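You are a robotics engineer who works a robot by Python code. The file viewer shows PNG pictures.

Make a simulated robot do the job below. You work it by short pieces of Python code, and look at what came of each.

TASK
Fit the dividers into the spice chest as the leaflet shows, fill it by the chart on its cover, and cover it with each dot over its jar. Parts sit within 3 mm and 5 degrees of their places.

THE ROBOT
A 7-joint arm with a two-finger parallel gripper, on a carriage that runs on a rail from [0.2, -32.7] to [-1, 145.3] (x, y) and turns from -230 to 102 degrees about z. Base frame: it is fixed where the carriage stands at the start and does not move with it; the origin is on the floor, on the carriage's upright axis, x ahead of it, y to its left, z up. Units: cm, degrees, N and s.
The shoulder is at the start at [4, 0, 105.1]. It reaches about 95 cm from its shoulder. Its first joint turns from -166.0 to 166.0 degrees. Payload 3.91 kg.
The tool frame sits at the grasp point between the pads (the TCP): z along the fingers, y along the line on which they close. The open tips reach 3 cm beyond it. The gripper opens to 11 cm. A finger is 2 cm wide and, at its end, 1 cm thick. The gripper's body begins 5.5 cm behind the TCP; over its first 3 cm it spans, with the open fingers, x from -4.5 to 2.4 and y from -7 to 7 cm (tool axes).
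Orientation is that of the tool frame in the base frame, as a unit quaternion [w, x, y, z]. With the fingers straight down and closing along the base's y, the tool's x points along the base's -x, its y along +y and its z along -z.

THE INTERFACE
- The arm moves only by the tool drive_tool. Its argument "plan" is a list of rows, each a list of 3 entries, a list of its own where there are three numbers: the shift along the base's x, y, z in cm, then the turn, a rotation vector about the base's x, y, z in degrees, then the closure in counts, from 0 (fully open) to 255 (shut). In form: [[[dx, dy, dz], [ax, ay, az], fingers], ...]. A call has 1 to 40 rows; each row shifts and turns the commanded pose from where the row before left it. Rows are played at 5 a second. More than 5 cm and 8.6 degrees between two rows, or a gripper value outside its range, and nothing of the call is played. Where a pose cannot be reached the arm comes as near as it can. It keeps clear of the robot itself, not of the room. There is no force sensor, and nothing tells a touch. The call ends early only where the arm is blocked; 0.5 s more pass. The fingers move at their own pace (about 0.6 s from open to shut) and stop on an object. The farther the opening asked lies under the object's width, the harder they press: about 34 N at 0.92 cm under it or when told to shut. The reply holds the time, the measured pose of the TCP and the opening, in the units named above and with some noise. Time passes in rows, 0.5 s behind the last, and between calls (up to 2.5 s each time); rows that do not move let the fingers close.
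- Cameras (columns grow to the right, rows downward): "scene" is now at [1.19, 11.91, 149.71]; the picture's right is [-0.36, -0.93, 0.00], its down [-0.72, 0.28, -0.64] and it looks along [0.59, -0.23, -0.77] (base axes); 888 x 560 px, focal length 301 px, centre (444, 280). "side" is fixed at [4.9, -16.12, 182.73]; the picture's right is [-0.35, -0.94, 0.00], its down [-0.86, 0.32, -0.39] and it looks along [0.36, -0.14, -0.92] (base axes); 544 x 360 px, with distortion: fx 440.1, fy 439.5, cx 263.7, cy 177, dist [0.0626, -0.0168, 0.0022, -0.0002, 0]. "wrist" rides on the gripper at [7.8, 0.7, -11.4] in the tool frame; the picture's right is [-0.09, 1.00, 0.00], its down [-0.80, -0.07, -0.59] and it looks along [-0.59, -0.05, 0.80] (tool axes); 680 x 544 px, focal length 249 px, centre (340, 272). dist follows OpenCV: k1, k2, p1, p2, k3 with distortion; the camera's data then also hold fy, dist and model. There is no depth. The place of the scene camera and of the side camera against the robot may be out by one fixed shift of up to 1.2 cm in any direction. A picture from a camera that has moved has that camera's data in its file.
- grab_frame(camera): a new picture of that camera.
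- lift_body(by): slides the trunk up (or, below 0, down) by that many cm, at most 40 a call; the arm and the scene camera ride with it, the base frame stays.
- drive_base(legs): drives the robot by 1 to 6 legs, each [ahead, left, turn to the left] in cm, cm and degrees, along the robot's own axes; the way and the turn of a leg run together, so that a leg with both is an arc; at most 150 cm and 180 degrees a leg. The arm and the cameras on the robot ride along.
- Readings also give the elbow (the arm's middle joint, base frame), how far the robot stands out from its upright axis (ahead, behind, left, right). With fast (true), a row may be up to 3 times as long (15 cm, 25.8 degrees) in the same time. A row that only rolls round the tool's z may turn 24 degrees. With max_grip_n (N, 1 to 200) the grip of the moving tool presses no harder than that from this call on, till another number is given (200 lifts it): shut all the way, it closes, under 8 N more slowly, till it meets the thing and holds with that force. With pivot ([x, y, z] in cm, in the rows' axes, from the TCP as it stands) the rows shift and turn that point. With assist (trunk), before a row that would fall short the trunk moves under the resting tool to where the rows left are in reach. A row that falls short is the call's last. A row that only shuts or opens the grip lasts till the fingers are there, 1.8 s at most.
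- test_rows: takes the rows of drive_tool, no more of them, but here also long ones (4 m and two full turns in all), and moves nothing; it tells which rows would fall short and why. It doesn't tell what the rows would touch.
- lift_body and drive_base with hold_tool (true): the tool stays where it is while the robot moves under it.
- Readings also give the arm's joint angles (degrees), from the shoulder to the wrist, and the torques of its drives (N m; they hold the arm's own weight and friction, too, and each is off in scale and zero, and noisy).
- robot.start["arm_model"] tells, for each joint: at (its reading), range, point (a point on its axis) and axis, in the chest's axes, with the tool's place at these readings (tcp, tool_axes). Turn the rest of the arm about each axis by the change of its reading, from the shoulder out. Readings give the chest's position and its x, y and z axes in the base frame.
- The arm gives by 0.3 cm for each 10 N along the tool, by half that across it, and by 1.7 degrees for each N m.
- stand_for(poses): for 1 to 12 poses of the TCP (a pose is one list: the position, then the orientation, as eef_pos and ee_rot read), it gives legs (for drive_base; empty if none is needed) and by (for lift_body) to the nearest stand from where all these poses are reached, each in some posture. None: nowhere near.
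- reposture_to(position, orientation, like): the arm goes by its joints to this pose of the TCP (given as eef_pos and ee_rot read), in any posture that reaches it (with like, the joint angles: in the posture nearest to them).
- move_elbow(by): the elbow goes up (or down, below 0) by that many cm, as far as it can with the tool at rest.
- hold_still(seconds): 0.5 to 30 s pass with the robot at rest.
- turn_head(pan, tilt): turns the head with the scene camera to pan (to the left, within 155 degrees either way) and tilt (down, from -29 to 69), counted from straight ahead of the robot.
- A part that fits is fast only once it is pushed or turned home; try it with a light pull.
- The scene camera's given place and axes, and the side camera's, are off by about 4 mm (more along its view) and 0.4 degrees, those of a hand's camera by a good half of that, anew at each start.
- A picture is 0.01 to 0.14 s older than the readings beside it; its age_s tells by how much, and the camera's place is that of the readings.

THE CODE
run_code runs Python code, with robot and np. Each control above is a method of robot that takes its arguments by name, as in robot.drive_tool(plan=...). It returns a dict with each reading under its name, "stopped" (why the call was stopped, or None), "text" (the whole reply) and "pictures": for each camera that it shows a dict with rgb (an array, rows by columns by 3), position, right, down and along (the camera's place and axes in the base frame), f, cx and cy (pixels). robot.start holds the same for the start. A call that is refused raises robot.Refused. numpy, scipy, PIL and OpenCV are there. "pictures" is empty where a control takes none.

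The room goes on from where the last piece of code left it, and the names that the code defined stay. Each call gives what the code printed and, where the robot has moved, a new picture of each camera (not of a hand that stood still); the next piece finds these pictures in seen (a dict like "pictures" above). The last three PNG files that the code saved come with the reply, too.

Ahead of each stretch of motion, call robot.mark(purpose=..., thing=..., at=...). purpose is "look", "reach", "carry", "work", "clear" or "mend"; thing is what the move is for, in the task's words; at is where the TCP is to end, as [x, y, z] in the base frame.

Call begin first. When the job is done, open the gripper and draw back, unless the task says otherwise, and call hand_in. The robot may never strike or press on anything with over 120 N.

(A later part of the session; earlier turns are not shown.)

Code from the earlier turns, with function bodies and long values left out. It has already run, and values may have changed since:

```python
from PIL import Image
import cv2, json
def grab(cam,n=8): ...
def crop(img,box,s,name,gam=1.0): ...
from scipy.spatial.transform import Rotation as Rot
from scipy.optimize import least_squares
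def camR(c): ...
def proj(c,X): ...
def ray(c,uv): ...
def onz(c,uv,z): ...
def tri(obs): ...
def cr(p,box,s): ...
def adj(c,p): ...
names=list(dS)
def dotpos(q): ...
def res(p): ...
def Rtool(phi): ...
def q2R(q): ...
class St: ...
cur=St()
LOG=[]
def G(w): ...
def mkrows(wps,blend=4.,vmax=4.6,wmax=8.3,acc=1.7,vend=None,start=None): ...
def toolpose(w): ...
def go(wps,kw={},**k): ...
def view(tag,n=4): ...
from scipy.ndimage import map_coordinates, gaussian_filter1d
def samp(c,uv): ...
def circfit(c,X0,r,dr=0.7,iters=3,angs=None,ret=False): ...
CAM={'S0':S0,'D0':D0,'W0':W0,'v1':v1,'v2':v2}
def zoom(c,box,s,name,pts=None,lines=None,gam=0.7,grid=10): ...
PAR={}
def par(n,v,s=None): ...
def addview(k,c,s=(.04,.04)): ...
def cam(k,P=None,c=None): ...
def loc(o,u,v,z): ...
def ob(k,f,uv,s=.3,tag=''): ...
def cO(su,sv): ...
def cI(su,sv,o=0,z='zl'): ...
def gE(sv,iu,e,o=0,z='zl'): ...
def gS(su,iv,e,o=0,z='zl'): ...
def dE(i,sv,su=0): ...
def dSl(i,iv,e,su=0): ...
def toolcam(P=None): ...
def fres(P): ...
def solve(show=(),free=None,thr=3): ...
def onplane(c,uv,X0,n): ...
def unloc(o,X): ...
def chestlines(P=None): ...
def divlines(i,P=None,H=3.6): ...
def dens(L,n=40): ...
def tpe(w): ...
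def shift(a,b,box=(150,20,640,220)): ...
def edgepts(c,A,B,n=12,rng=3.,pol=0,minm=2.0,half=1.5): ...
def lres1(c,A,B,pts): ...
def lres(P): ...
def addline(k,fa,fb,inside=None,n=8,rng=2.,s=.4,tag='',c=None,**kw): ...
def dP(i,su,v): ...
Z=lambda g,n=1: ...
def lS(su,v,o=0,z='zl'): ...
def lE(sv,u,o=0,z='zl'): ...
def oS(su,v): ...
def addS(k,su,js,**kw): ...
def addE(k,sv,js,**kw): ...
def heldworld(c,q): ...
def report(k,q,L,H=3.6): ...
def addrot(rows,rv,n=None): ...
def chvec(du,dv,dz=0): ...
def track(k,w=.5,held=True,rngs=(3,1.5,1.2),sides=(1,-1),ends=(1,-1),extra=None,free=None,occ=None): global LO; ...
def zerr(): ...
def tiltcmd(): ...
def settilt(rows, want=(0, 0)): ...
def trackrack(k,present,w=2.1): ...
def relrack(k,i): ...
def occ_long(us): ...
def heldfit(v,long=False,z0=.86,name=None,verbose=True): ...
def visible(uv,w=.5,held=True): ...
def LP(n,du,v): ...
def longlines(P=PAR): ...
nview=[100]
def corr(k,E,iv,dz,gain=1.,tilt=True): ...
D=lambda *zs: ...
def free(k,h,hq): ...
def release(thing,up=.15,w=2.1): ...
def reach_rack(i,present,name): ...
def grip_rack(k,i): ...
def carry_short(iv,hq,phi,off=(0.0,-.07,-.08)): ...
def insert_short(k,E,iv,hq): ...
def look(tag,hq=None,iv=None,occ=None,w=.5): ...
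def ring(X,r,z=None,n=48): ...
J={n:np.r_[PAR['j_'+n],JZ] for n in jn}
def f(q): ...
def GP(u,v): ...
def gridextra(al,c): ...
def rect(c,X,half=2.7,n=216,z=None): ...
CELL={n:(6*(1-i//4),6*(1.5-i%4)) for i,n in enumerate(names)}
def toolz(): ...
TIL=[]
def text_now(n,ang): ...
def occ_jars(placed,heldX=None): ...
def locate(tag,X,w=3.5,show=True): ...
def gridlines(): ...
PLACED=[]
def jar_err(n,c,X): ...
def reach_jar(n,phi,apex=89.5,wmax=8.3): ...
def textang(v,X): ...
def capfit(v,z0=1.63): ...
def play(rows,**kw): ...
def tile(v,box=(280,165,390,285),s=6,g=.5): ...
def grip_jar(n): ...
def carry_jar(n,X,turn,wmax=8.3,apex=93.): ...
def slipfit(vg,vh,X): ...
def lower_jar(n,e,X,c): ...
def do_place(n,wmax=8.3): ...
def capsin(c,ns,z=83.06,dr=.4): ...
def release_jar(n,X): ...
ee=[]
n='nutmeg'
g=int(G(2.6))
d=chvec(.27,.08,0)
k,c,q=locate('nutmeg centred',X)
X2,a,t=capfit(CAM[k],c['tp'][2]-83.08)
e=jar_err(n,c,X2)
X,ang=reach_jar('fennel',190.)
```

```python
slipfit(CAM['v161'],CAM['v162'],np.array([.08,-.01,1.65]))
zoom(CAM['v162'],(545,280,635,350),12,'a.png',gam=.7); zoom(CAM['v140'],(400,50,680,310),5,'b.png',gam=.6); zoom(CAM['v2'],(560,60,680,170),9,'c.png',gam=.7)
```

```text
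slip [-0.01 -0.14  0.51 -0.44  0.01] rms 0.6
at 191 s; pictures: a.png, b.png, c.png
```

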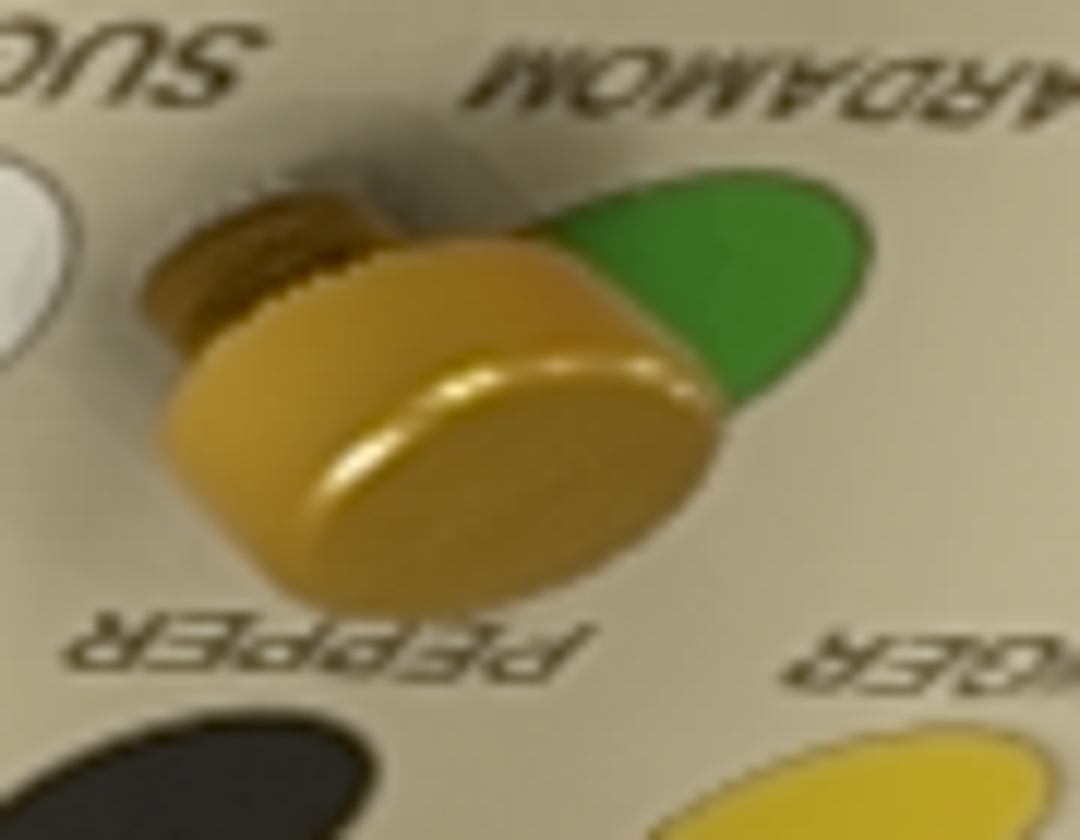

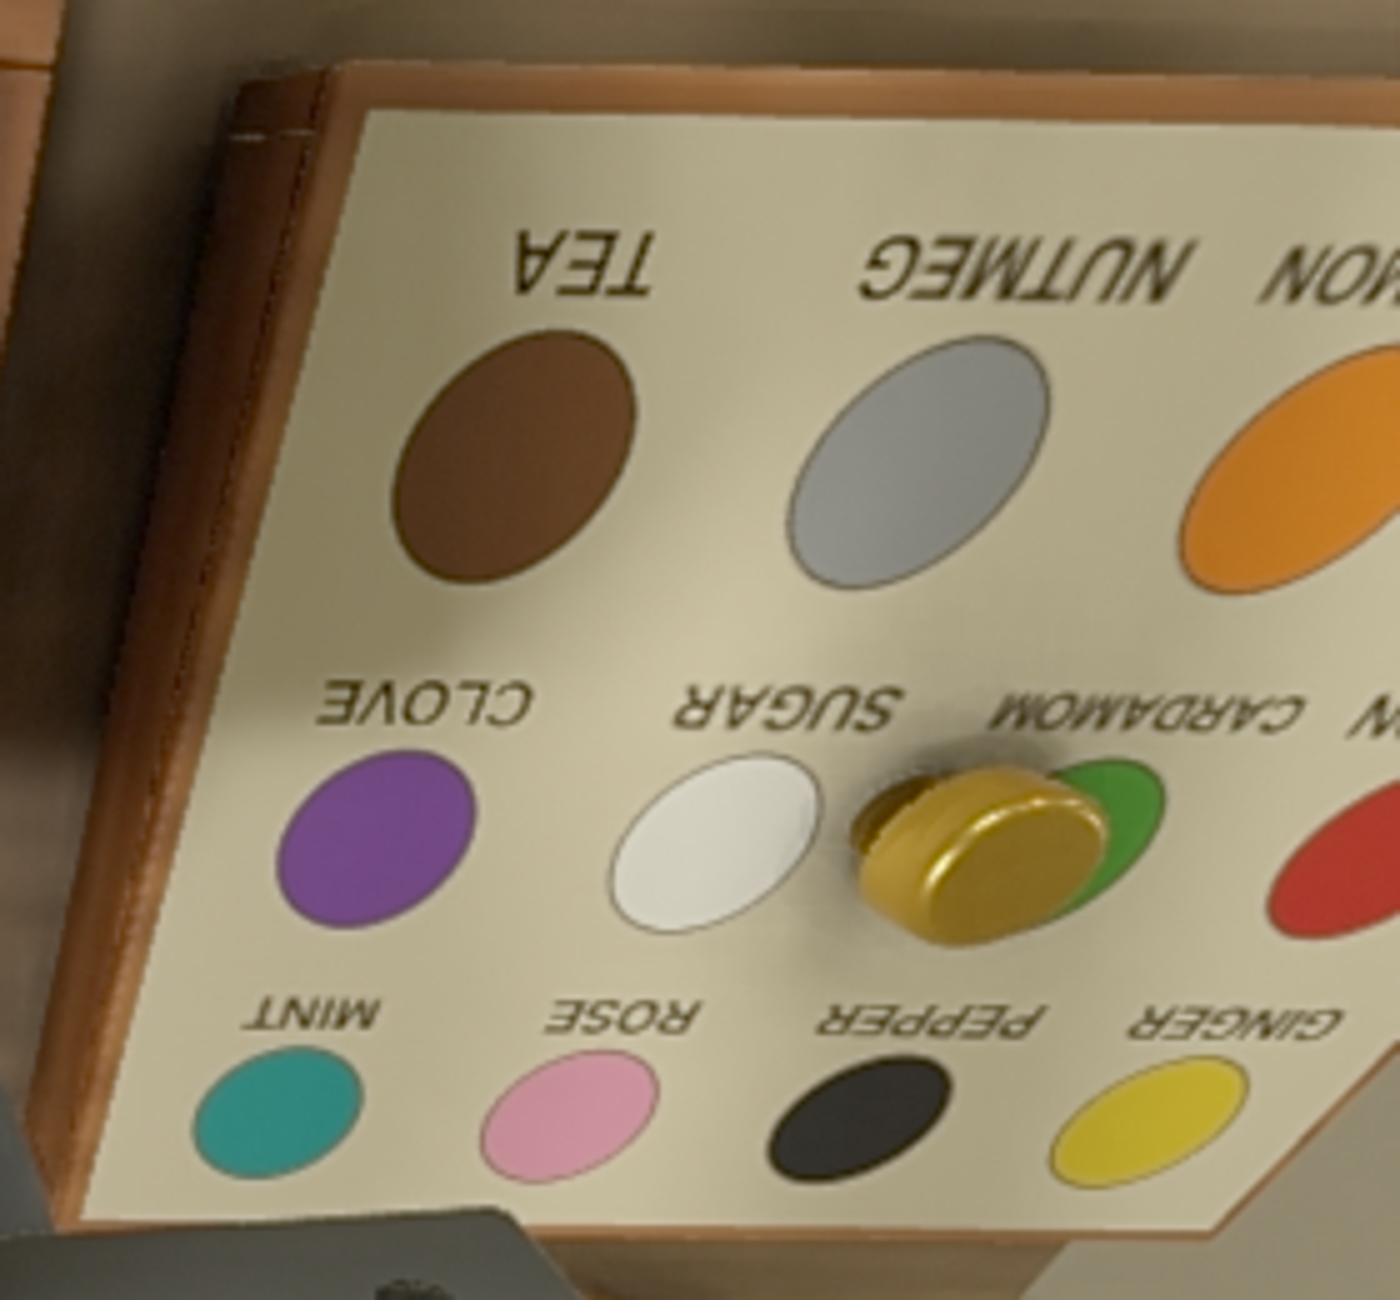

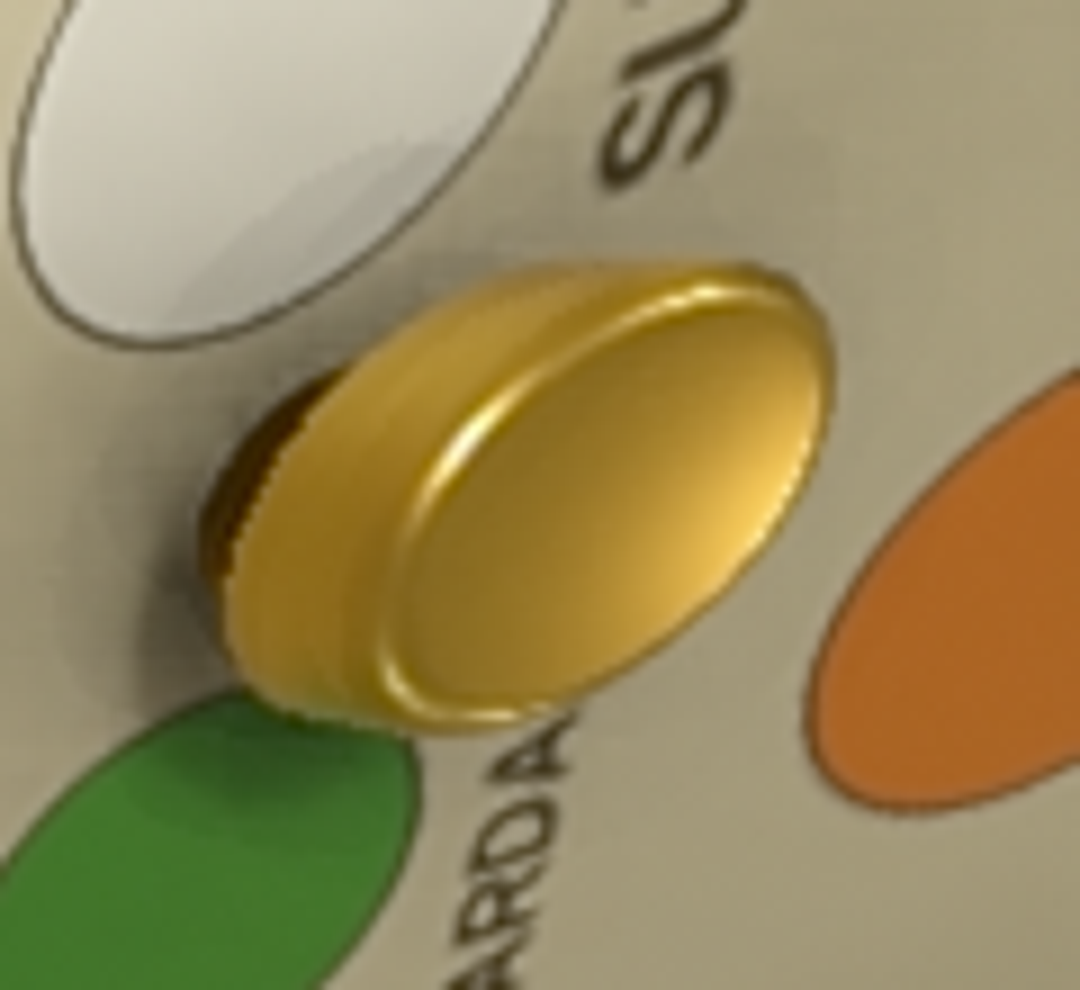

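```python
def textfit(vg,vh,X,fixz=None):
    cg=dict(vg);cg.update(toolcam());ch_=dict(vh);ch_.update(toolcam())
    U,V=np.meshgrid(np.linspace(-.9,.9,37),np.linspace(-1.55,1.55,63));m=np.hypot(U,V)<1.58; A=np.c_[U[m],V[m],0*U[m]]
    def hp(c):
        l=np.log(c['f32'].mean(2)+10); d=dict(c); h=cv2.GaussianBlur(l,(0,0),.6)-cv2.GaussianBlur(l,(0,0),2.5); d['f32']=np.dstack([h]*3); return d
    cg,ch_=hp(cg),hp(ch_); nz=lambda s:(s-s.mean())/s.std(); ref=nz(samp(cg,proj(cg,X+A))[:,0])
    def f(q): return np.r_[nz(samp(ch_,proj(ch_,X+q[:3]+Rot.from_euler('z',q[3],degrees=True).apply(A)))[:,0])-ref,0 if fixz is None else (q[2]-fixz)*1e3]
    b=min((least_squares(f,[x,y,0,0],x_scale=[.1,.1,.1,1]) for x in(0,.2) for y in(-.1,0,.1)),key=lambda s:s.cost); print('text shift',b.x.round(2),np.sqrt(np.mean(b.fun**2)).round(2)); return b.x
Xf=np.array([.08,-.01,1.65]); s=textfit(CAM['v161'],CAM['v162'],Xf); s2=textfit(CAM['v161'],CAM['v162'],Xf,.05)
jar_err('fennel',cam('v162'),Xf+s[:3]); jar_err('fennel',cam('v162'),Xf+s2[:3])
Image.fromarray(np.hstack([tile(CAM['v161'],(270,150,400,295),5),tile(CAM['v162'],(270,150,400,295),5)])).save('a.png')
```

```text
text shift [ 0.26 -0.09  0.06 -0.19] 0.24
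text shift [ 0.26 -0.09  0.05 -0.08] 0.24
top/bottom vs cell [[-0.27, -0.12, 83.09], [-0.28, -0.15, 77.09]]
top/bottom vs cell [[-0.28, -0.12, 83.1], [-0.28, -0.15, 77.1]]
at 191 s; pictures: a.png
```

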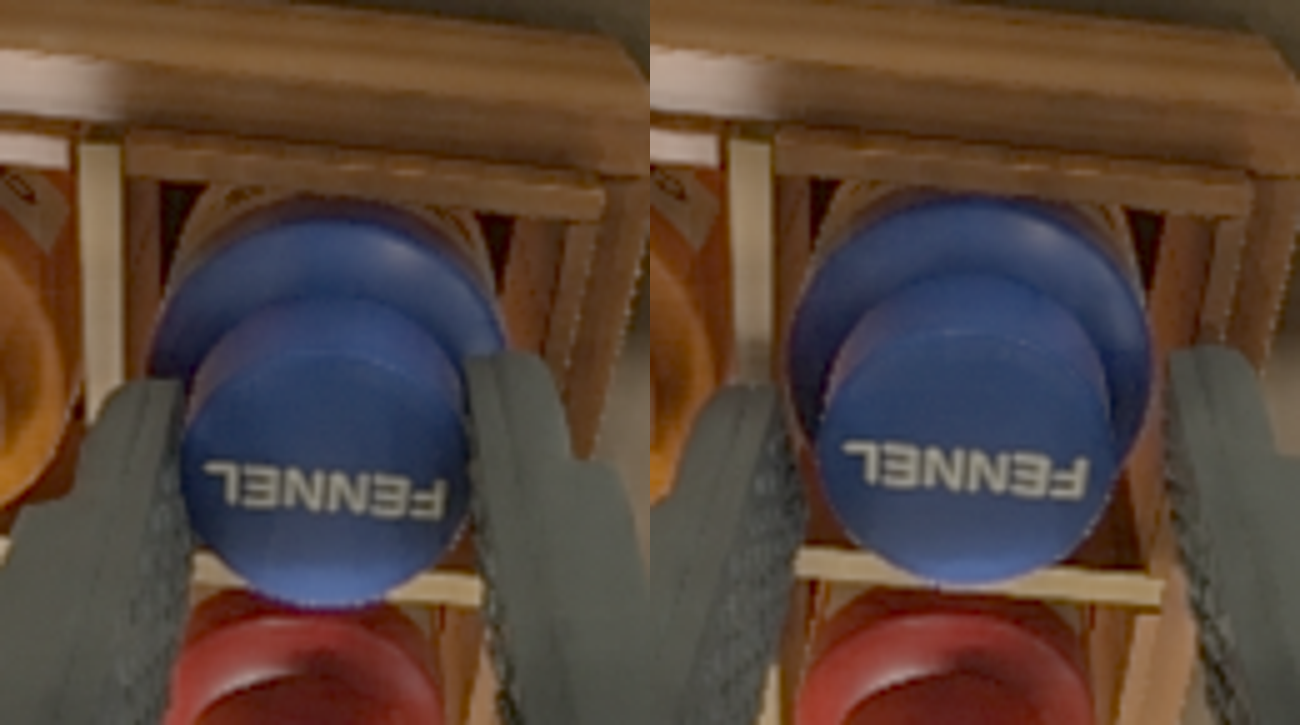

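```python
n='fennel'; g=int(G(2.6)); PLACED.remove(n)
robot.mark(purpose='mend',thing='fennel jar',at=list(cur.p+chvec(.27,.05,-.1)))
play(Z(g))
d=chvec(.25,.06,0)
play([[[0,0,.3],[0,0,0],g],[list(map(float,d)),[0,0,0],g],[[0,0,-.25],[0,0,0],g],[[0,0,-.25],[0,0,0],g]])
k,c,q=locate('fennel centred',Xf+[.26,0,0]); s=textfit(CAM['v161'],CAM[k],Xf); X2=Xf+s[:3]; e=jar_err(n,c,X2)
if np.abs(e[:,:2]).max()<.15:
    release_jar(n,X2); k=f'v{nview[0]}'; s=textfit(CAM['v161'],CAM[k],Xf); e=jar_err(n,cam(k),Xf+s[:3])
```

```text
n=1 t=191.9 stop=None cmd=[ 35.95 -10.79  84.67] phi=186.85 eef=[35.62, -10.68, 84.69] camtool-cmd=[-0.17  0.03  0.06] roterr=[-0.13  0.01  0.17] w=3.44
   q=[9.2, 27.3, 31.7, 138.3, -38.8, 22.7, 49.2] tau=[0.73, -12.48, 1.78, -2.82, 0.02, 0.09, 0.02]
n=4 t=193.0 stop=None cmd=[ 36.2  -10.75  84.47] phi=186.85 eef=[35.91, -10.66, 84.65] camtool-cmd=[-0.2   0.13  0.41] roterr=[-0.12  0.1   0.05] w=3.44
   q=[9.1, 27.6, 31.6, 137.7, -38.7, 23.1, 48.9] tau=[-0.53, -10.39, 2.53, -2.84, 0.1, -0.44, -0.07]
v163 [-0.013 -0.064 -0.079 -0.099  0.009 -0.034] sd [0.016 0.014 0.034 0.102 0.116 0.053] n 63 inl 0.94 tool-cmd [-0.21  0.06  0.33]
text shift [ 0.24  0.01  0.09 -0.23] 0.25
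top/bottom vs cell [[-0.0, -0.01, 83.07], [-0.01, -0.04, 77.07]]
n=3 t=194.2 stop=None cmd=[ 36.2  -10.75  84.52] phi=186.85 eef=[36.09, -10.61, 84.62] camtool-cmd=[-0.27  0.07  0.21] roterr=[-0.06  0.22  0.09] w=4.73
   q=[9.1, 27.8, 31.6, 137.7, -38.7, 23.0, 48.9] tau=[0.28, -12.98, 1.69, -2.97, 0.01, 0.06, 0.01]
v164 [ 0.101 -0.002 -0.04  -0.146 -0.037 -0.068] sd [0.018 0.015 0.038 0.114 0.118 0.058] n 64 inl 0.95 tool-cmd [-0.17  0.07  0.17]
cap in tool [ 0.29 -0.06  1.61] med res 0.024 text axis -9.8  | by edges -10.25
RELEASED fennel (array([ 0.07, -0.05]), np.float64(0.2))
text shift [ 0.32  0.01 -0.1  -0.2 ] 0.27
top/bottom vs cell [[-0.04, -0.02, 83.14], [-0.06, -0.04, 77.14]]
at 194 s; pictures: scene, wrist, side
```

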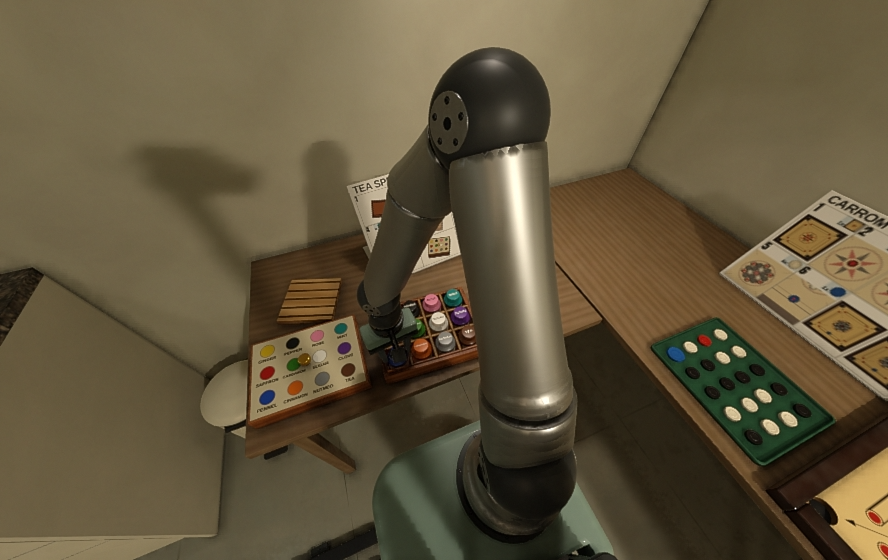

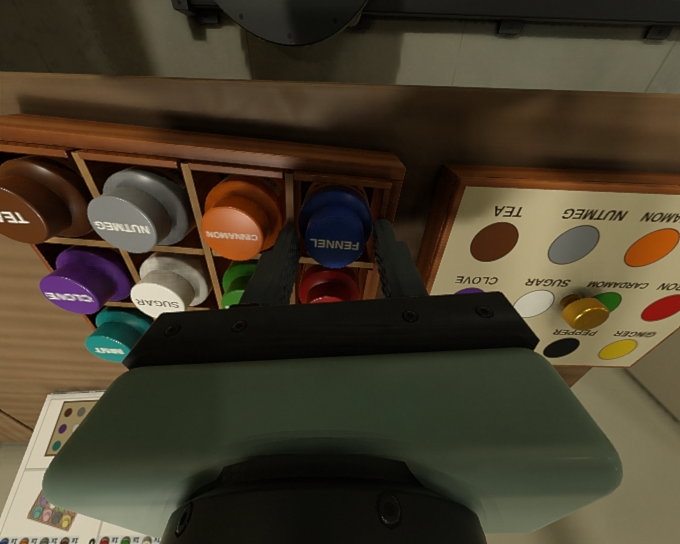

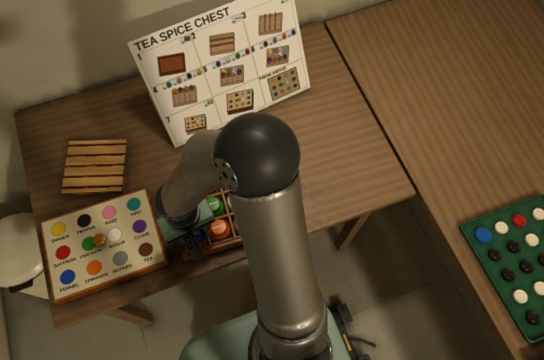

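```python
DOT={n:np.array([6.03*(1-i//4),6.03*(1.5-i%4),0]) for i,n in enumerate(names)}
def covercam(c,o=None,z=None,w=.5,verbose=True,iters=3,Rc=None,pc=None,dr0=.7,use=None):
    """camera in the cover's own frame (origin: middle of its top face), from its dots"""
    if Rc is None:
        o=PAR['cover'] if o is None else o; Rc=Rot.from_euler('z',o[2],degrees=True).as_matrix(); pc=np.r_[o[:2],PAR['coverz'][0] if z is None else z]
    c0=dict(c); c0['position']=Rc.T@(c['position']-pc); c0['right'],c0['down'],c0['along']=camR(c)@Rc
    x=np.zeros(6)
    for it in range(iters):
        c1=adj(c0,x); pts=[]; dr=[dr0,.35,.22,.2][it]; rs=np.linspace(1.72-dr,1.72+dr,57)
        for n in (use or names):
            for a in np.radians(np.arange(0,360,10)):
                u=np.array([np.cos(a),np.sin(a),0]); W=DOT[n]+rs[:,None]*u
                if ((W[0]-c1['position'])@c1['along'])<3: continue
                uv=proj(c1,W[[0,-1]])
                if not visible(uv,w,False).all(): continue
                uv=proj(c1,W); s=samp(c1,uv); pl=np.linalg.norm(uv[-1]-uv[0])/56
                if pl*56<3: continue
                g=np.linalg.norm(gaussian_filter1d(s,.8/pl,axis=0,order=1,mode='nearest'),axis=1)/pl; i=np.argmax(g)
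                if 0<i<56 and g[i]>5: pts.append((names.index(n),*uv[i]))
        pts=np.array(pts); idx=pts[:,0].astype(int); C=np.array([DOT[n] for n in names])[idx]
        def f(q): X=onz(adj(c0,q[:6]),pts[:,1:],0); return np.r_[(np.linalg.norm(X-C,axis=1)-1.72-q[6:][idx])/.03,q[:3]/.5,q[3:6]/2.,q[6:]/.03]
        s=least_squares(f,np.r_[x,np.zeros(12)],loss='cauchy'); x=s.x[:6]
    sd=np.sqrt(np.diag(np.linalg.inv(s.jac.T@s.jac)))[:6]
    if verbose: print('covercam',x.round(2),'sd',sd.round(2),'n',len(pts),'dots',len(set(idx)),'med',np.median(np.abs(s.fun[:len(pts)])).round(2))
    return adj(c0,x)
CC={k:covercam(cam(k),w=3.5) for k in('v140','v162','v2','v19','v159')}
KP={'top':[('v140',(400,50),5,[(925,900),(950,840),(1020,797),(1085,800),(1108,835),(1085,890),(1020,932),(960,945)]),('v162',(545,280),12,[(305,540),(380,440),(480,385),(600,360),(690,385),(722,435),(680,510),(570,580),(420,622),(330,605)]),('v2',(560,60),9,[(385,660),(410,510),(500,400),(620,310),(730,265),(810,305),(835,380),(790,520),(690,630),(570,705),(450,735)])],
'hb':[('v140',(400,50),5,[(860,880),(880,830),(940,780),(1000,765)]),('v162',(545,280),12,[(162,430),(200,360),(300,285),(400,248),(500,237)]),('v2',(560,60),9,[(225,620),(250,510),(340,385),(450,300),(550,265)])],
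'st':[('v162',(545,280),12,[(140,298),(190,235),(290,192),(350,200)]),('v2',(560,60),9,[(200,540),(240,440),(330,375)])]}
def f(q):
    r=[]
    for n,z,rad in(('top',q[2],q[4]),('hb',q[3],q[5]),('st',0,q[6])):
        for k,box,s,ps in KP[n]: r+=list(np.linalg.norm(onz(CC[k],[cr(p_,box,s) for p_ in ps],z)[:,:2]-q[:2],axis=1)-rad)
    return np.array(r)
s=least_squares(f,[0,0,2.4,1.2,1.3,1.3,.7]); print('knob',s.x.round(2),np.std(s.fun).round(3)); KN=s.x
print('paper',onz(CC['v140'],[cr(q,(400,50),5) for q in[(370,108),(80,1220),(1212,1230),(335,62),(900,68),(1215,1240),(700,1238),(1330,1125)]],0).round(2))
print('paper v19',onz(CC['v19'],[cr(q,(440,0),4) for q in[(399,110),(370,68),(700,15),(500,1170)]],0).round(2))
print('bottom',tri([(CC['v140'],cr((235,88),(400,50),5)),(CC['v19'],cr((222,127),(440,0),4))]),tri([(CC['v140'],cr((25,1122),(400,50),5)),(CC['v19'],cr((61,1118),(440,0),4))]))
for k in CC:
    c=cam(k); R=camR(c).T@camR(CC[k]); p=c['position']-R@CC[k]['position']; print(k,'cover in base',p.round(2),np.degrees(Rot.from_matrix(R).as_rotvec()).round(2))
```

```text
covercam [0.01 0.03 0.06 0.07 0.03 0.03] sd [0.03 0.01 0.02 0.04 0.06 0.04] n 308 dots 11 med 0.23
covercam [-0.05  0.03  0.08  0.04  0.08  0.07] sd [0.1  0.02 0.11 0.16 0.25 0.11] n 103 dots 3 med 0.18
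covercam [-0.07 -0.04  0.01  0.08 -0.15 -0.06] sd [0.02 0.03 0.03 0.06 0.05 0.03] n 274 dots 9 med 0.19
covercam [ 0.01 -0.01  0.02  0.14  0.05 -0.01] sd [0.04 0.03 0.04 0.07 0.08 0.06] n 187 dots 7 med 0.2
covercam [-0.04  0.05  0.08  0.04  0.02  0.06] sd [0.04 0.02 0.04 0.06 0.08 0.05] n 213 dots 8 med 0.23
knob [-0.61  0.01  2.25  1.11  1.3   1.38  0.8 ] 0.049
paper [[-10.1  -12.53   0.  ]
 [  8.93 -12.54   0.  ]
 [  8.89  12.54   0.  ]
 [-10.55 -13.12   0.  ]
 [-10.59  -5.94   0.  ]
 [  9.19  12.83   0.  ]
 [  9.28   1.34   0.  ]
 [  5.98  12.84   0.  ]]
paper v19 [[-10.09 -12.55   0.  ]
 [-10.54 -13.04   0.  ]
 [-10.45  -9.2    0.  ]
 [  9.02  -4.41   0.  ]]
bottom (array([-10.467, -13.213,  -3.321]), [array([ 0. , -0.1]), array([-0. ,  0.1])]) (array([  8.759, -13.146,  -3.242]), [array([-0.4,  0.5]), array([ 0.4, -0.6])])
v140 cover in base [43.23 10.13 79.58] [-0.07 -0.03 -0.26]
v162 cover in base [43.32 10.13 79.59] [-0.04 -0.08 -0.3 ]
v2 cover in base [43.23 10.19 79.68] [-0.08  0.15 -0.17]
v19 cover in base [43.22 10.16 79.6 ] [-0.14 -0.05 -0.22]
v159 cover in base [43.29 10.11 79.58] [-0.04 -0.02 -0.29]
at 194 s; pictures: none, as the robot has not moved
```

```python
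AM=robot.start['arm_model']
def FK(q):
    R=np.array(AM['tool_axes']).T.copy(); p=np.array(AM['tcp'],float)
    for i in range(6,-1,-1):
        ax=np.array(AM['axis'][i]); ax=ax/np.linalg.norm(ax); r=Rot.from_rotvec(ax*np.radians(q[i]-AM['at'][i])).as_matrix(); o=np.array(AM['point'][i])
        p=o+r@(p-o); R=r@R
    return p,R
CH=np.array([.21,-21.95,105.11])
rows_=[]
for k in CAM:
    if k[0]=='v' and k[1:].isdigit() and int(k[1:])>=114:
        tp0=toolpose(CAM[k])[0]; m=[l for l in LOG if np.abs(l[4]-tp0).max()<1e-6]
        if not m: continue
        l=m[-1]; c=cam(k); P=lambda p,R:p+R@[0,0,5.]
        yaw=lambda R:np.degrees(np.arctan2(R[1,0],R[0,0]))%360
        p,R=FK(l[6]); Re=q2R(l[3]); t=P(c['tp'],c['tR']); y=yaw(c['tR'])
        rows_.append((k,l[0],l[1],np.r_[t-P(l[4],l[5]),y-yaw(l[5])],np.r_[t-P(np.array(l[2]),Re),y-yaw(Re)],np.r_[t-P(p+CH,R),y-yaw(R)],np.r_[t-P(l[0],Rtool(l[1])),y-l[1]]))
A=np.array([r[3:] for r in rows_]); ph=np.array([r[2] for r in rows_]); Pp=np.array([r[1] for r in rows_])
for nm,sel in(('all',ph>0),('phi 150-210',(ph>150)&(ph<210))):
    print(nm,sel.sum())
    for j,n in enumerate(['cam','eef','fk','cmd']): print(' ',n,A[sel,j].mean(0).round(3),A[sel,j].std(0).round(3))
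    print('  mix',A[sel,:3].mean(1).mean(0).round(3),A[sel,:3].mean(1).std(0).round(3))
for r in rows_[::2]: print(r[0],r[1].round(0),round(r[2]),r[5].round(2))
```

```text
all 51
  cam [-0.045  0.075 -0.039  0.03 ] [0.075 0.094 0.066 0.079]
  eef [0.019 0.047 0.063 0.038] [0.063 0.073 0.073 0.123]
  fk [-0.03   0.171  0.006  0.02 ] [0.064 0.067 0.058 0.083]
  cmd [-0.139  0.221  0.211  0.013] [0.078 0.14  0.086 0.134]
  mix [-0.019  0.098  0.01   0.029] [0.051 0.067 0.052 0.083]
phi 150-210 39
  cam [-0.059  0.095 -0.034  0.038] [0.071 0.093 0.064 0.083]
  eef [0.016 0.049 0.075 0.045] [0.06  0.073 0.071 0.136]
  fk [-0.043  0.181  0.01   0.027] [0.061 0.066 0.046 0.09 ]
  cmd [-0.15   0.238  0.218  0.031] [0.08  0.155 0.084 0.134]
  mix [-0.029  0.108  0.017  0.037] [0.049 0.066 0.044 0.093]
v114 [ 47. -30.  89.] 177 [-0.03  0.27 -0.05  0.13]
v116 [ 47. -30.  84.] 177 [0.   0.32 0.07 0.09]
v118 [ 47. -24.  84.] 153 [-0.1   0.25  0.   -0.  ]
v120 [ 47. -18.  89.] 169 [-0.04  0.23  0.06  0.06]
v122 [ 47. -18.  84.] 169 [-0.07  0.21  0.03  0.07]
v124 [ 48. -12.  89.] 174 [-0.17  0.21 -0.05  0.04]
v126 [ 48. -12.  84.] 174 [-0.15  0.19  0.05  0.04]
v128 [ 41. -30.  89.] 245 [ 0.06  0.17  0.03 -0.02]
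v130 [ 41. -29.  85.] 245 [-0.    0.17  0.02  0.01]
v132 [ 41. -23.  89.] 205 [-0.01  0.13  0.01  0.  ]
v134 [ 41. -23.  84.] 205 [-0.    0.21  0.01  0.04]
v136 [ 41. -17.  89.] 228 [-0.05  0.05  0.05 -0.08]
v138 [ 41. -17.  84.] 228 [-0.05  0.07  0.06 -0.03]
v140 [ 42. -11.  89.] 185 [-0.1   0.18 -0.04  0.04]
v142 [ 42. -11.  85.] 185 [-0.11  0.1   0.08 -0.09]
v144 [ 35. -29.  89.] 171 [ 0.05  0.23 -0.09  0.21]
v146 [ 35. -29.  85.] 171 [ 0.01  0.25 -0.09  0.08]
v148 [ 35. -23.  89.] 253 [-0.01  0.17 -0.17  0.05]
v150 [ 35. -23.  85.] 253 [ 0.09  0.13 -0.1   0.01]
v152 [ 35. -17.  89.] 195 [-0.05  0.11 -0.03  0.11]
v154 [ 35. -17.  84.] 195 [-0.09  0.14 -0.01  0.08]
v156 [ 35. -23.  84.] 195 [0.04 0.22 0.02 0.14]
v158 [ 35. -23.  85.] 198 [-0.07  0.19 -0.04  0.07]
v160 [ 36. -11.  85.] 187 [-0.05  0.13  0.01 -0.07]
v162 [ 36. -11.  85.] 187 [-0.03  0.08  0.   -0.13]
v164 [ 36. -11.  85.] 187 [-0.    0.05  0.01 -0.14]
at 194 s; pictures: none, as the robot has not moved
```

```python
for obs in([('v19',cr((902,10),(280,10),5)),('v140',cr((646,93),(90,0),2)),('vA',cr((1243,77),(150,0),3)),('v106',cr((1275,2),(80,0),2.5)),('v1',cr((938,604),(330,100),7))],[('v110',cr((108,128),(140,0),2.5)),('v128',cr((718,180),(90,0),2)),('v144',cr((369,330),(90,0),2)),('v148',cr((505,68),(90,0),2)),('vA',cr((283,197),(150,0),3)),('v1',cr((650,62),(200,20),9))]):
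    X,r=tri([(cam(k),uv) for k,uv in obs]); print(unloc(PAR['chest'],X),[x.tolist() for x in r])
sel=(ph>150)&(ph<230); Mx=np.c_[np.ones(sel.sum()),Pp[sel,0]-41,Pp[sel,1]+20,ph[sel]-177]
CO=np.linalg.lstsq(Mx,A[sel,2],rcond=None)[0]; print(CO[0],(A[sel,2]-Mx@CO).std(0))
def toolest():
    """best guess of the tool's pose over the chest, from joints and both pose readings"""
    l=LOG[-1]; p,R=FK(l[6]); co=np.r_[1,cur.p[0]-41,cur.p[1]+20,cur.phi-177]@CO
    P=lambda p,R:p+R@[0,0,5.]; Re=q2R(l[3])
    t=.7*(P(p+CH,R)+co[:3])+.15*(P(l[4],l[5])+[-.06,.095,-.03])+.15*(P(np.array(l[2]),Re)+[.016,.05,.075])
    Rm_=Rot.from_euler('z',co[3],degrees=True).as_matrix()@Rot.from_matrix([R,R,l[5],Re]).mean().as_matrix()
    return t-Rm_@[0,0,5.],Rm_
KNOB=np.array([42.66,10.14,82.9]); T=KNOB-[-.2,.1,.2]; g=G(4.4)
robot.mark(purpose='reach',thing='cover',at=list(T))
up=cur.p.copy(); up[2]=88.8
rows=mkrows([(up,cur.phi,cur.g),(np.r_[T[:2],88.8],179.8,g),(T,179.8,g,2.)],blend=2.6)
play(settilt(rows,(.1,.2))+Z(g))
vK=view('at knob',6); cK=cam('x',c=vK); cc=covercam(cK,w=4.4)
def cover_in_tool(cc):
    tc=toolcam(); R=camR(tc).T@camR(cc); p=tc['position']-R@cc['position']; ctr=p+R@[-.6,0,0]
    e=np.degrees(Rot.from_matrix(R@Rtool(180)).as_rotvec()); print('cover middle (top face) in tool',ctr.round(2),'rot in tool',e.round(2)); return ctr,R
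ctr,Rc=cover_in_tool(cc)
Dn=adj(grab('side',10),PAR['D0']); capsin(Dn,PLACED)
zoom(Dn,(160,150,300,265),9,'b.png',lines=[ring(loc(PAR['chest'],*CELL[n],83.06),1.75) for n in PLACED],gam=.8)
zoom(cc,(0,0,680,320),2,'a.png',lines=[ring(DOT[n],1.72) for n in names]+[ring([-.6,0,2.25],1.32)])
```

```text
[[-9.927 12.885 80.155]] [[-0.2, -0.2], [0.0, 0.4], [-0.5, 0.2], [0.9, -0.1], [0.1, -0.2]]
[[ -9.869 -12.797  80.355]] [[-0.2, 1.1], [-0.5, 1.1], [-0.1, -0.4], [0.6, -1.2], [-0.2, 0.1], [0.4, 0.2]]
[-0.041  0.196  0.002  0.037] [0.035 0.031 0.034 0.068]
n=11 t=196.6 stop=None cmd=[42.86 10.04 82.7 ] phi=179.80 eef=[42.73, 10.22, 82.87] camtool-cmd=[-0.05  0.08  0.38] roterr=[-0.24 -0.07 -0.15] w=4.45
   q=[-16.9, 44.3, 29.8, 106.9, -34.6, 38.3, 68.0] tau=[0.45, -19.68, 3.28, -4.21, -0.01, -0.02, -0.02]
covercam [-0.14  0.22  0.03 -0.16  0.06  0.02] sd [0.02 0.02 0.01 0.05 0.09 0.03] n 230 dots 9 med 0.12
cover middle (top face) in tool [ 0.04 -0.09  3.44] rot in tool [-0.4   0.01 -0.11]
mint [ 0.09 -0.09] 1.74 0.02 60
rose [0.26 0.01] 1.77 0.022 60
pepper [0.02 0.11] 1.9 0.061 60
ginger [-0.27 -0.02] 1.61 0.053 60
clove [-0.   -0.05] 1.68 0.026 60
sugar [ 0.07 -0.07] 1.76 0.02 60
cardamom [0.03 0.15] 1.94 0.064 60
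saffron [ 0.1  -0.27] 1.68 0.023 60
tea [ 0.04 -0.13] 1.7 0.02 60
cinnamon [ 0.06 -0.19] 1.87 0.029 60
nutmeg [ 0.12 -0.15] 1.7 0.036 60
fennel [ 0.16 -0.23] 1.74 0.022 60
at 197 s; pictures: scene, wrist, side, b.png, a.png
```

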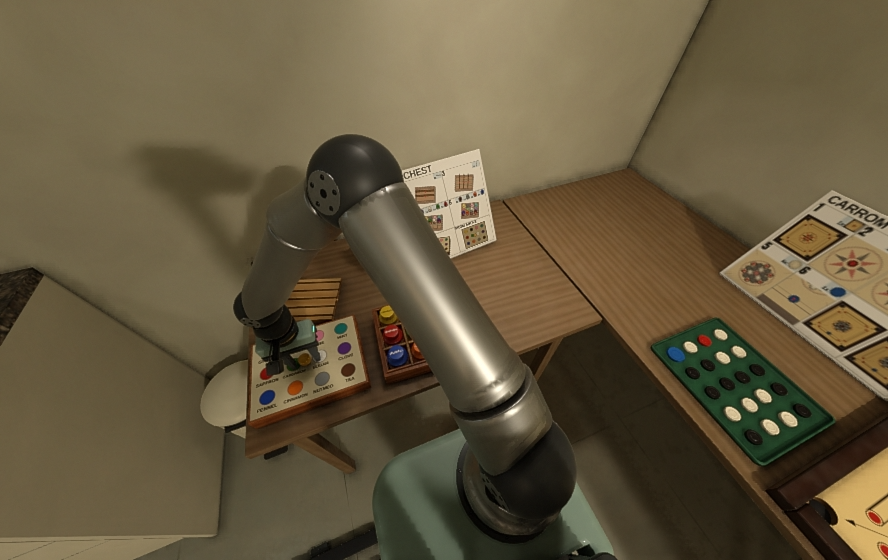

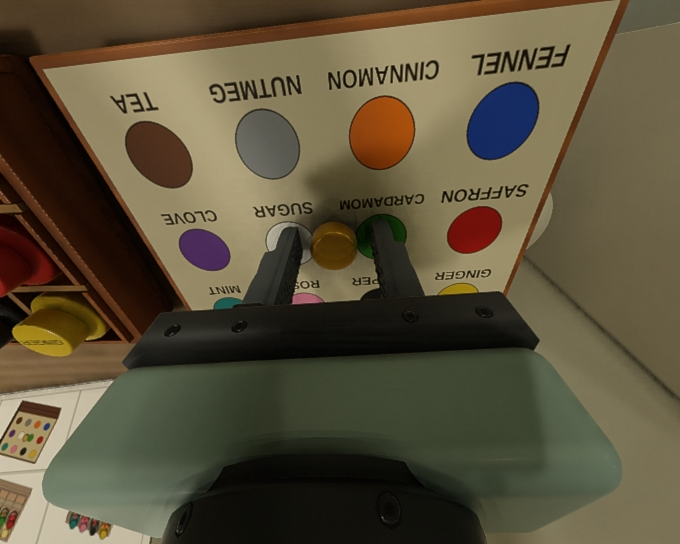

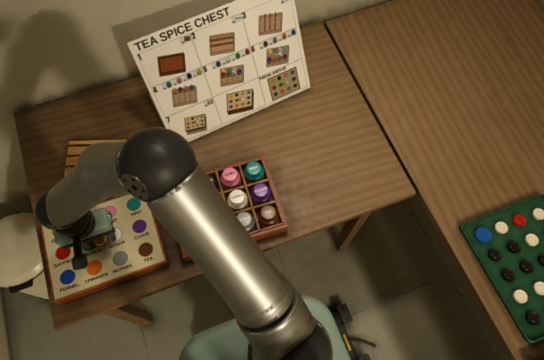

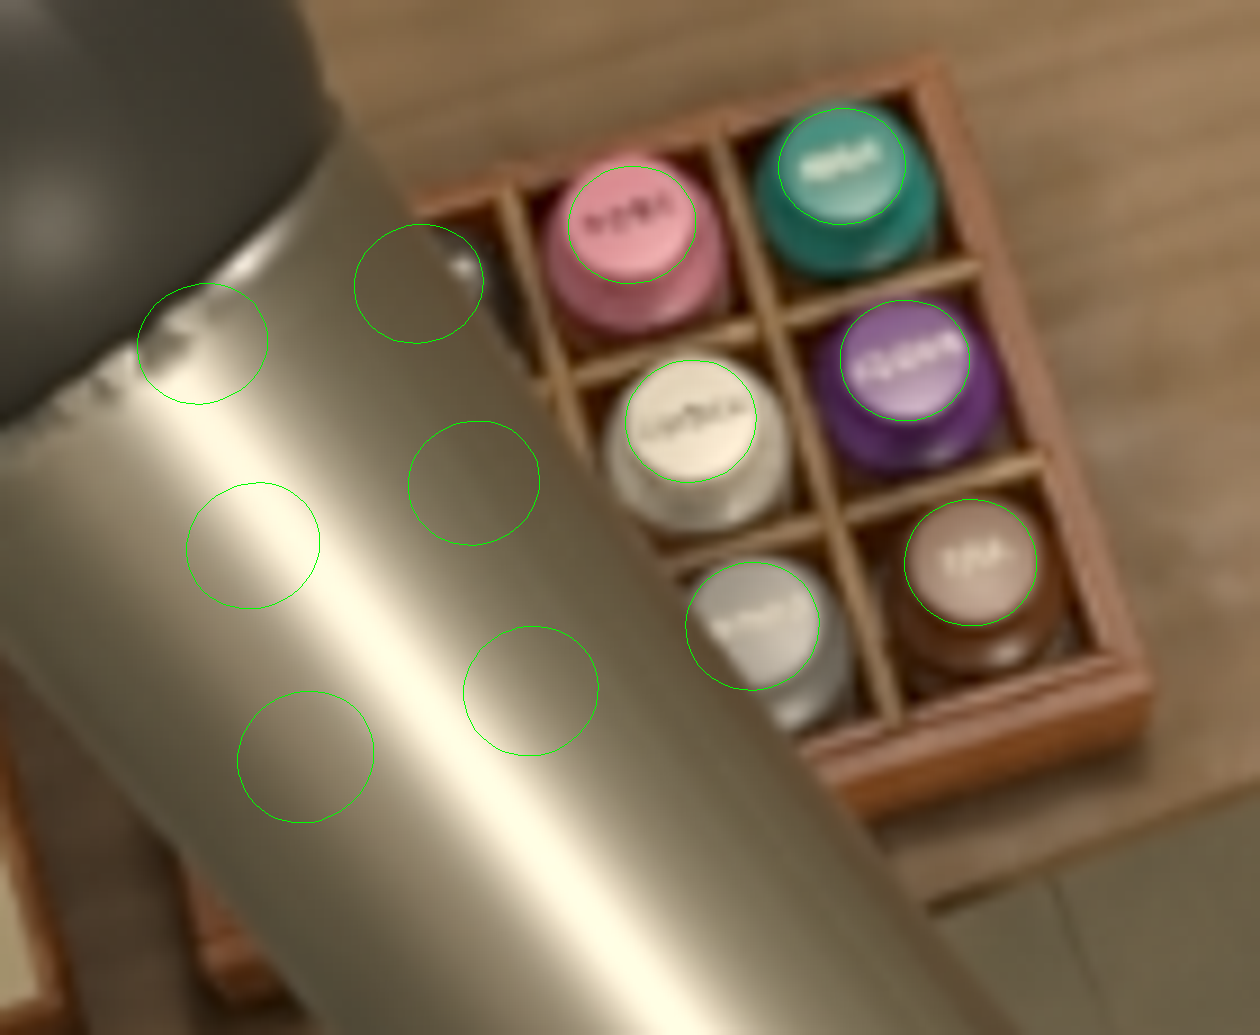

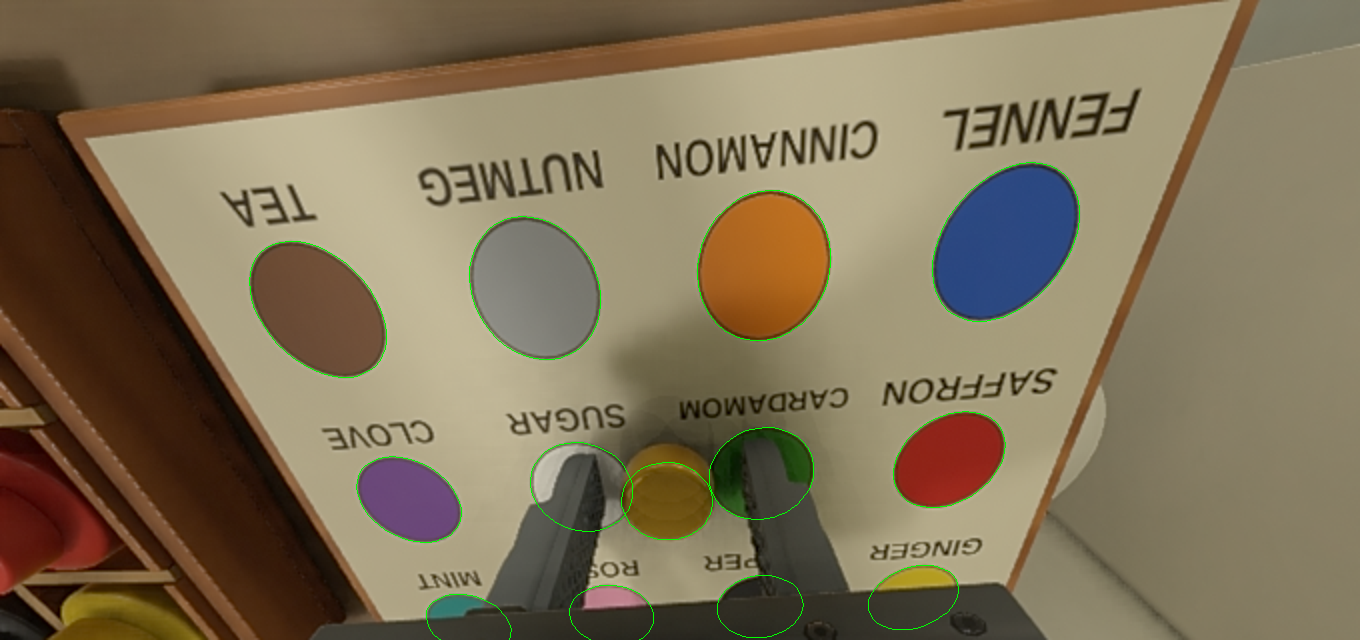

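```python
print(cur.p,cur.phi,cur.g)
print(ctr,Rc)
print(toolest())
from PIL import Image
v=grab('wrist',4)
Image.fromarray(np.clip(v['rgb'],0,255).astype(np.uint8)).save('w.png')
s=grab('scene',4)
Image.fromarray(np.clip(s['rgb'],0,255).astype(np.uint8)).save('s.png')
s=grab('side',4)
Image.fromarray(np.clip(s['rgb'],0,255).astype(np.uint8)).resize((1088,720)).save('d.png')
```

```text
[42.86 10.04 82.7 ] 179.8 153
[ 0.036 -0.09   3.438] [[-1.     0.002 -0.   ]
 [ 0.002  1.    -0.007]
 [ 0.    -0.007 -1.   ]]
(array([42.619, 10.11 , 83.101]), array([[-1.   ,  0.009,  0.001],
       [ 0.009,  1.   , -0.006],
       [-0.001, -0.006, -1.   ]]))
at 197 s; pictures: w.png, s.png, d.png
```

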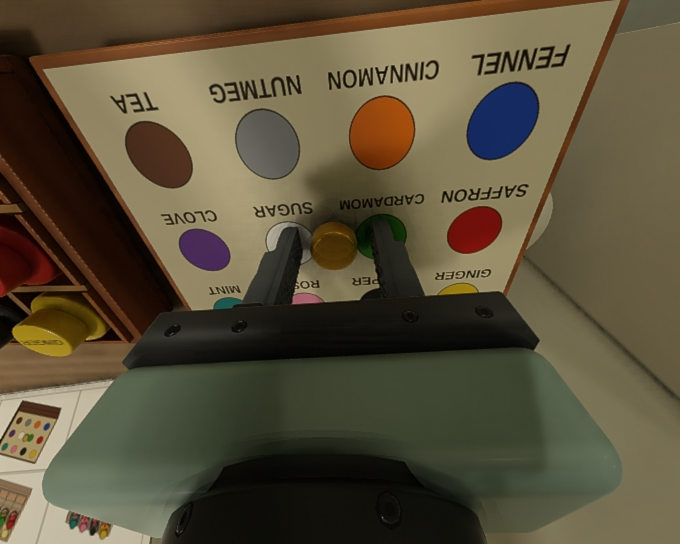

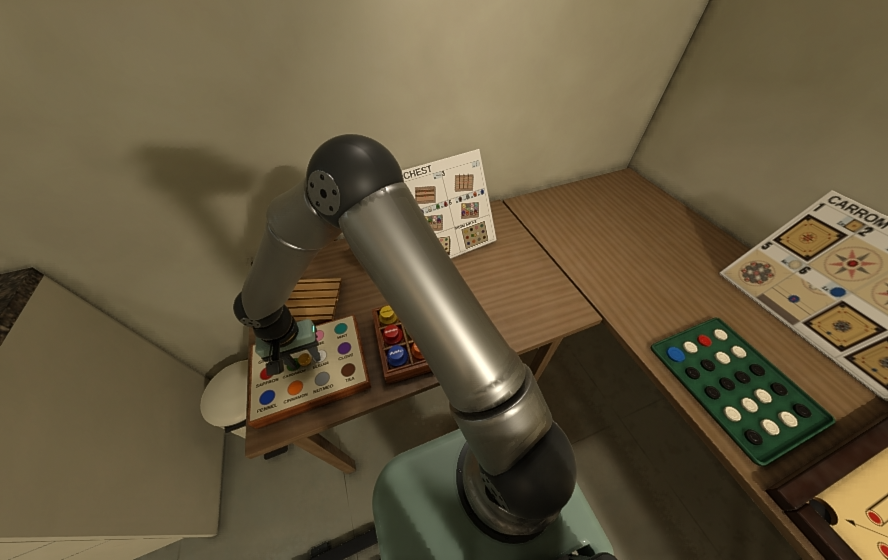

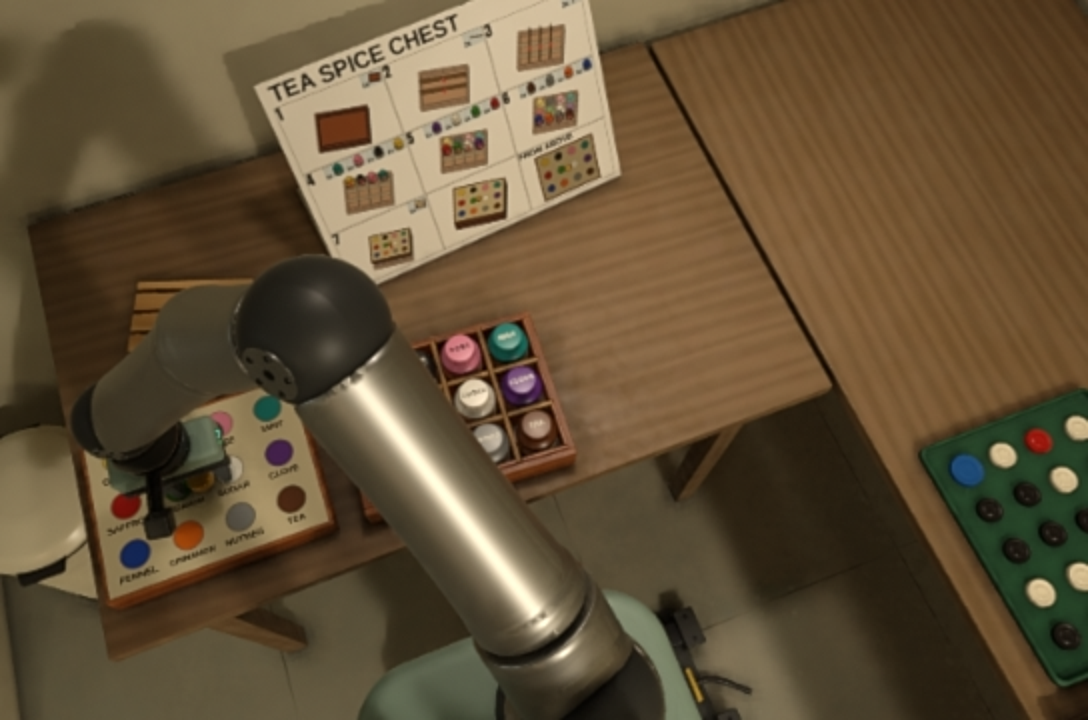

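```python
robot.mark(purpose='reach',thing='cover',at=[42.62,10.03,83.0])
rows=[[[-0.03,-0.09,-0.1],[0.,0.,0.],int(G(3.1))]]+Z(G(2.5))+Z(255)
r=play(rows,max_grip_n=200)
print(r['text'][:900])
v=view('covergrip',6)
vt=dict(v,**toolcam())
cc=covercam(vt,Rc=Rc,pc=ctr-Rc@[-.6,0,0],w=2.7)
ctr,Rc=cover_in_tool(cc)
p,R=toolest(); print(p, p+R@ctr, np.degrees(Rot.from_matrix(R@Rc).as_rotvec()))
```

```text
n=3 t=197.8 stop=None cmd=[42.83  9.95 82.6 ] phi=179.80 eef=[42.67, 10.19, 82.91] camtool-cmd=[-0.07  0.19  0.45] roterr=[-0.31 -0.17 -0.12] w=2.72
   q=[-16.0, 44.7, 31.0, 107.0, -36.1, 38.6, 69.2] tau=[0.79, -17.71, 2.73, -3.78, -0.11, 0.07, 0.04]
t: 197.8
eef_pos: [42.67, 10.19, 82.91]
ee_rot: [0.0, 0.002, 1.0, -0.003]
width: 2.72
joint angles: [-16.0, 44.7, 31.0, 107.0, -36.1, 38.6, 69.2]
joint torques: [0.79, -17.71, 2.73, -3.78, -0.11, 0.07, 0.04]
elbow: [31.71, -11.94, 129.78]
joints allow a turn about the tool's z of: [180.0, -260.0]
trunk travel left (down, up): [-49.6, 9.4]
robot x, y, heading: [0.25, -21.91, -0.1]
stands out: [47.7, 20.9, 188.2, 32.0]
chest position: [0.14, -21.83, 105.13]
chest axes: [[1.0, 0.0, 0.0001], [0.0, 1.0, 0.0], [-0.0001, 0.0, 1.0]]
head pan, tilt: [-21.3, 50.3]
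covercam [-0.04 -0.08 -0.06 -0.01 -0.04  0.  ] sd [0.02 0.02 0.01 0.05 0.09 0.03] n 240 dots 9 med 0.12
cover middle (top face) in tool [ 0.01 -0.01  3.38] rot in tool [-0.41  0.06 -0.11]
[42.591 10.089 83.055] [42.591 10.057 79.671] [ 0.081 -0.044 -0.407]
at 198 s; pictures: scene, wrist, side
```

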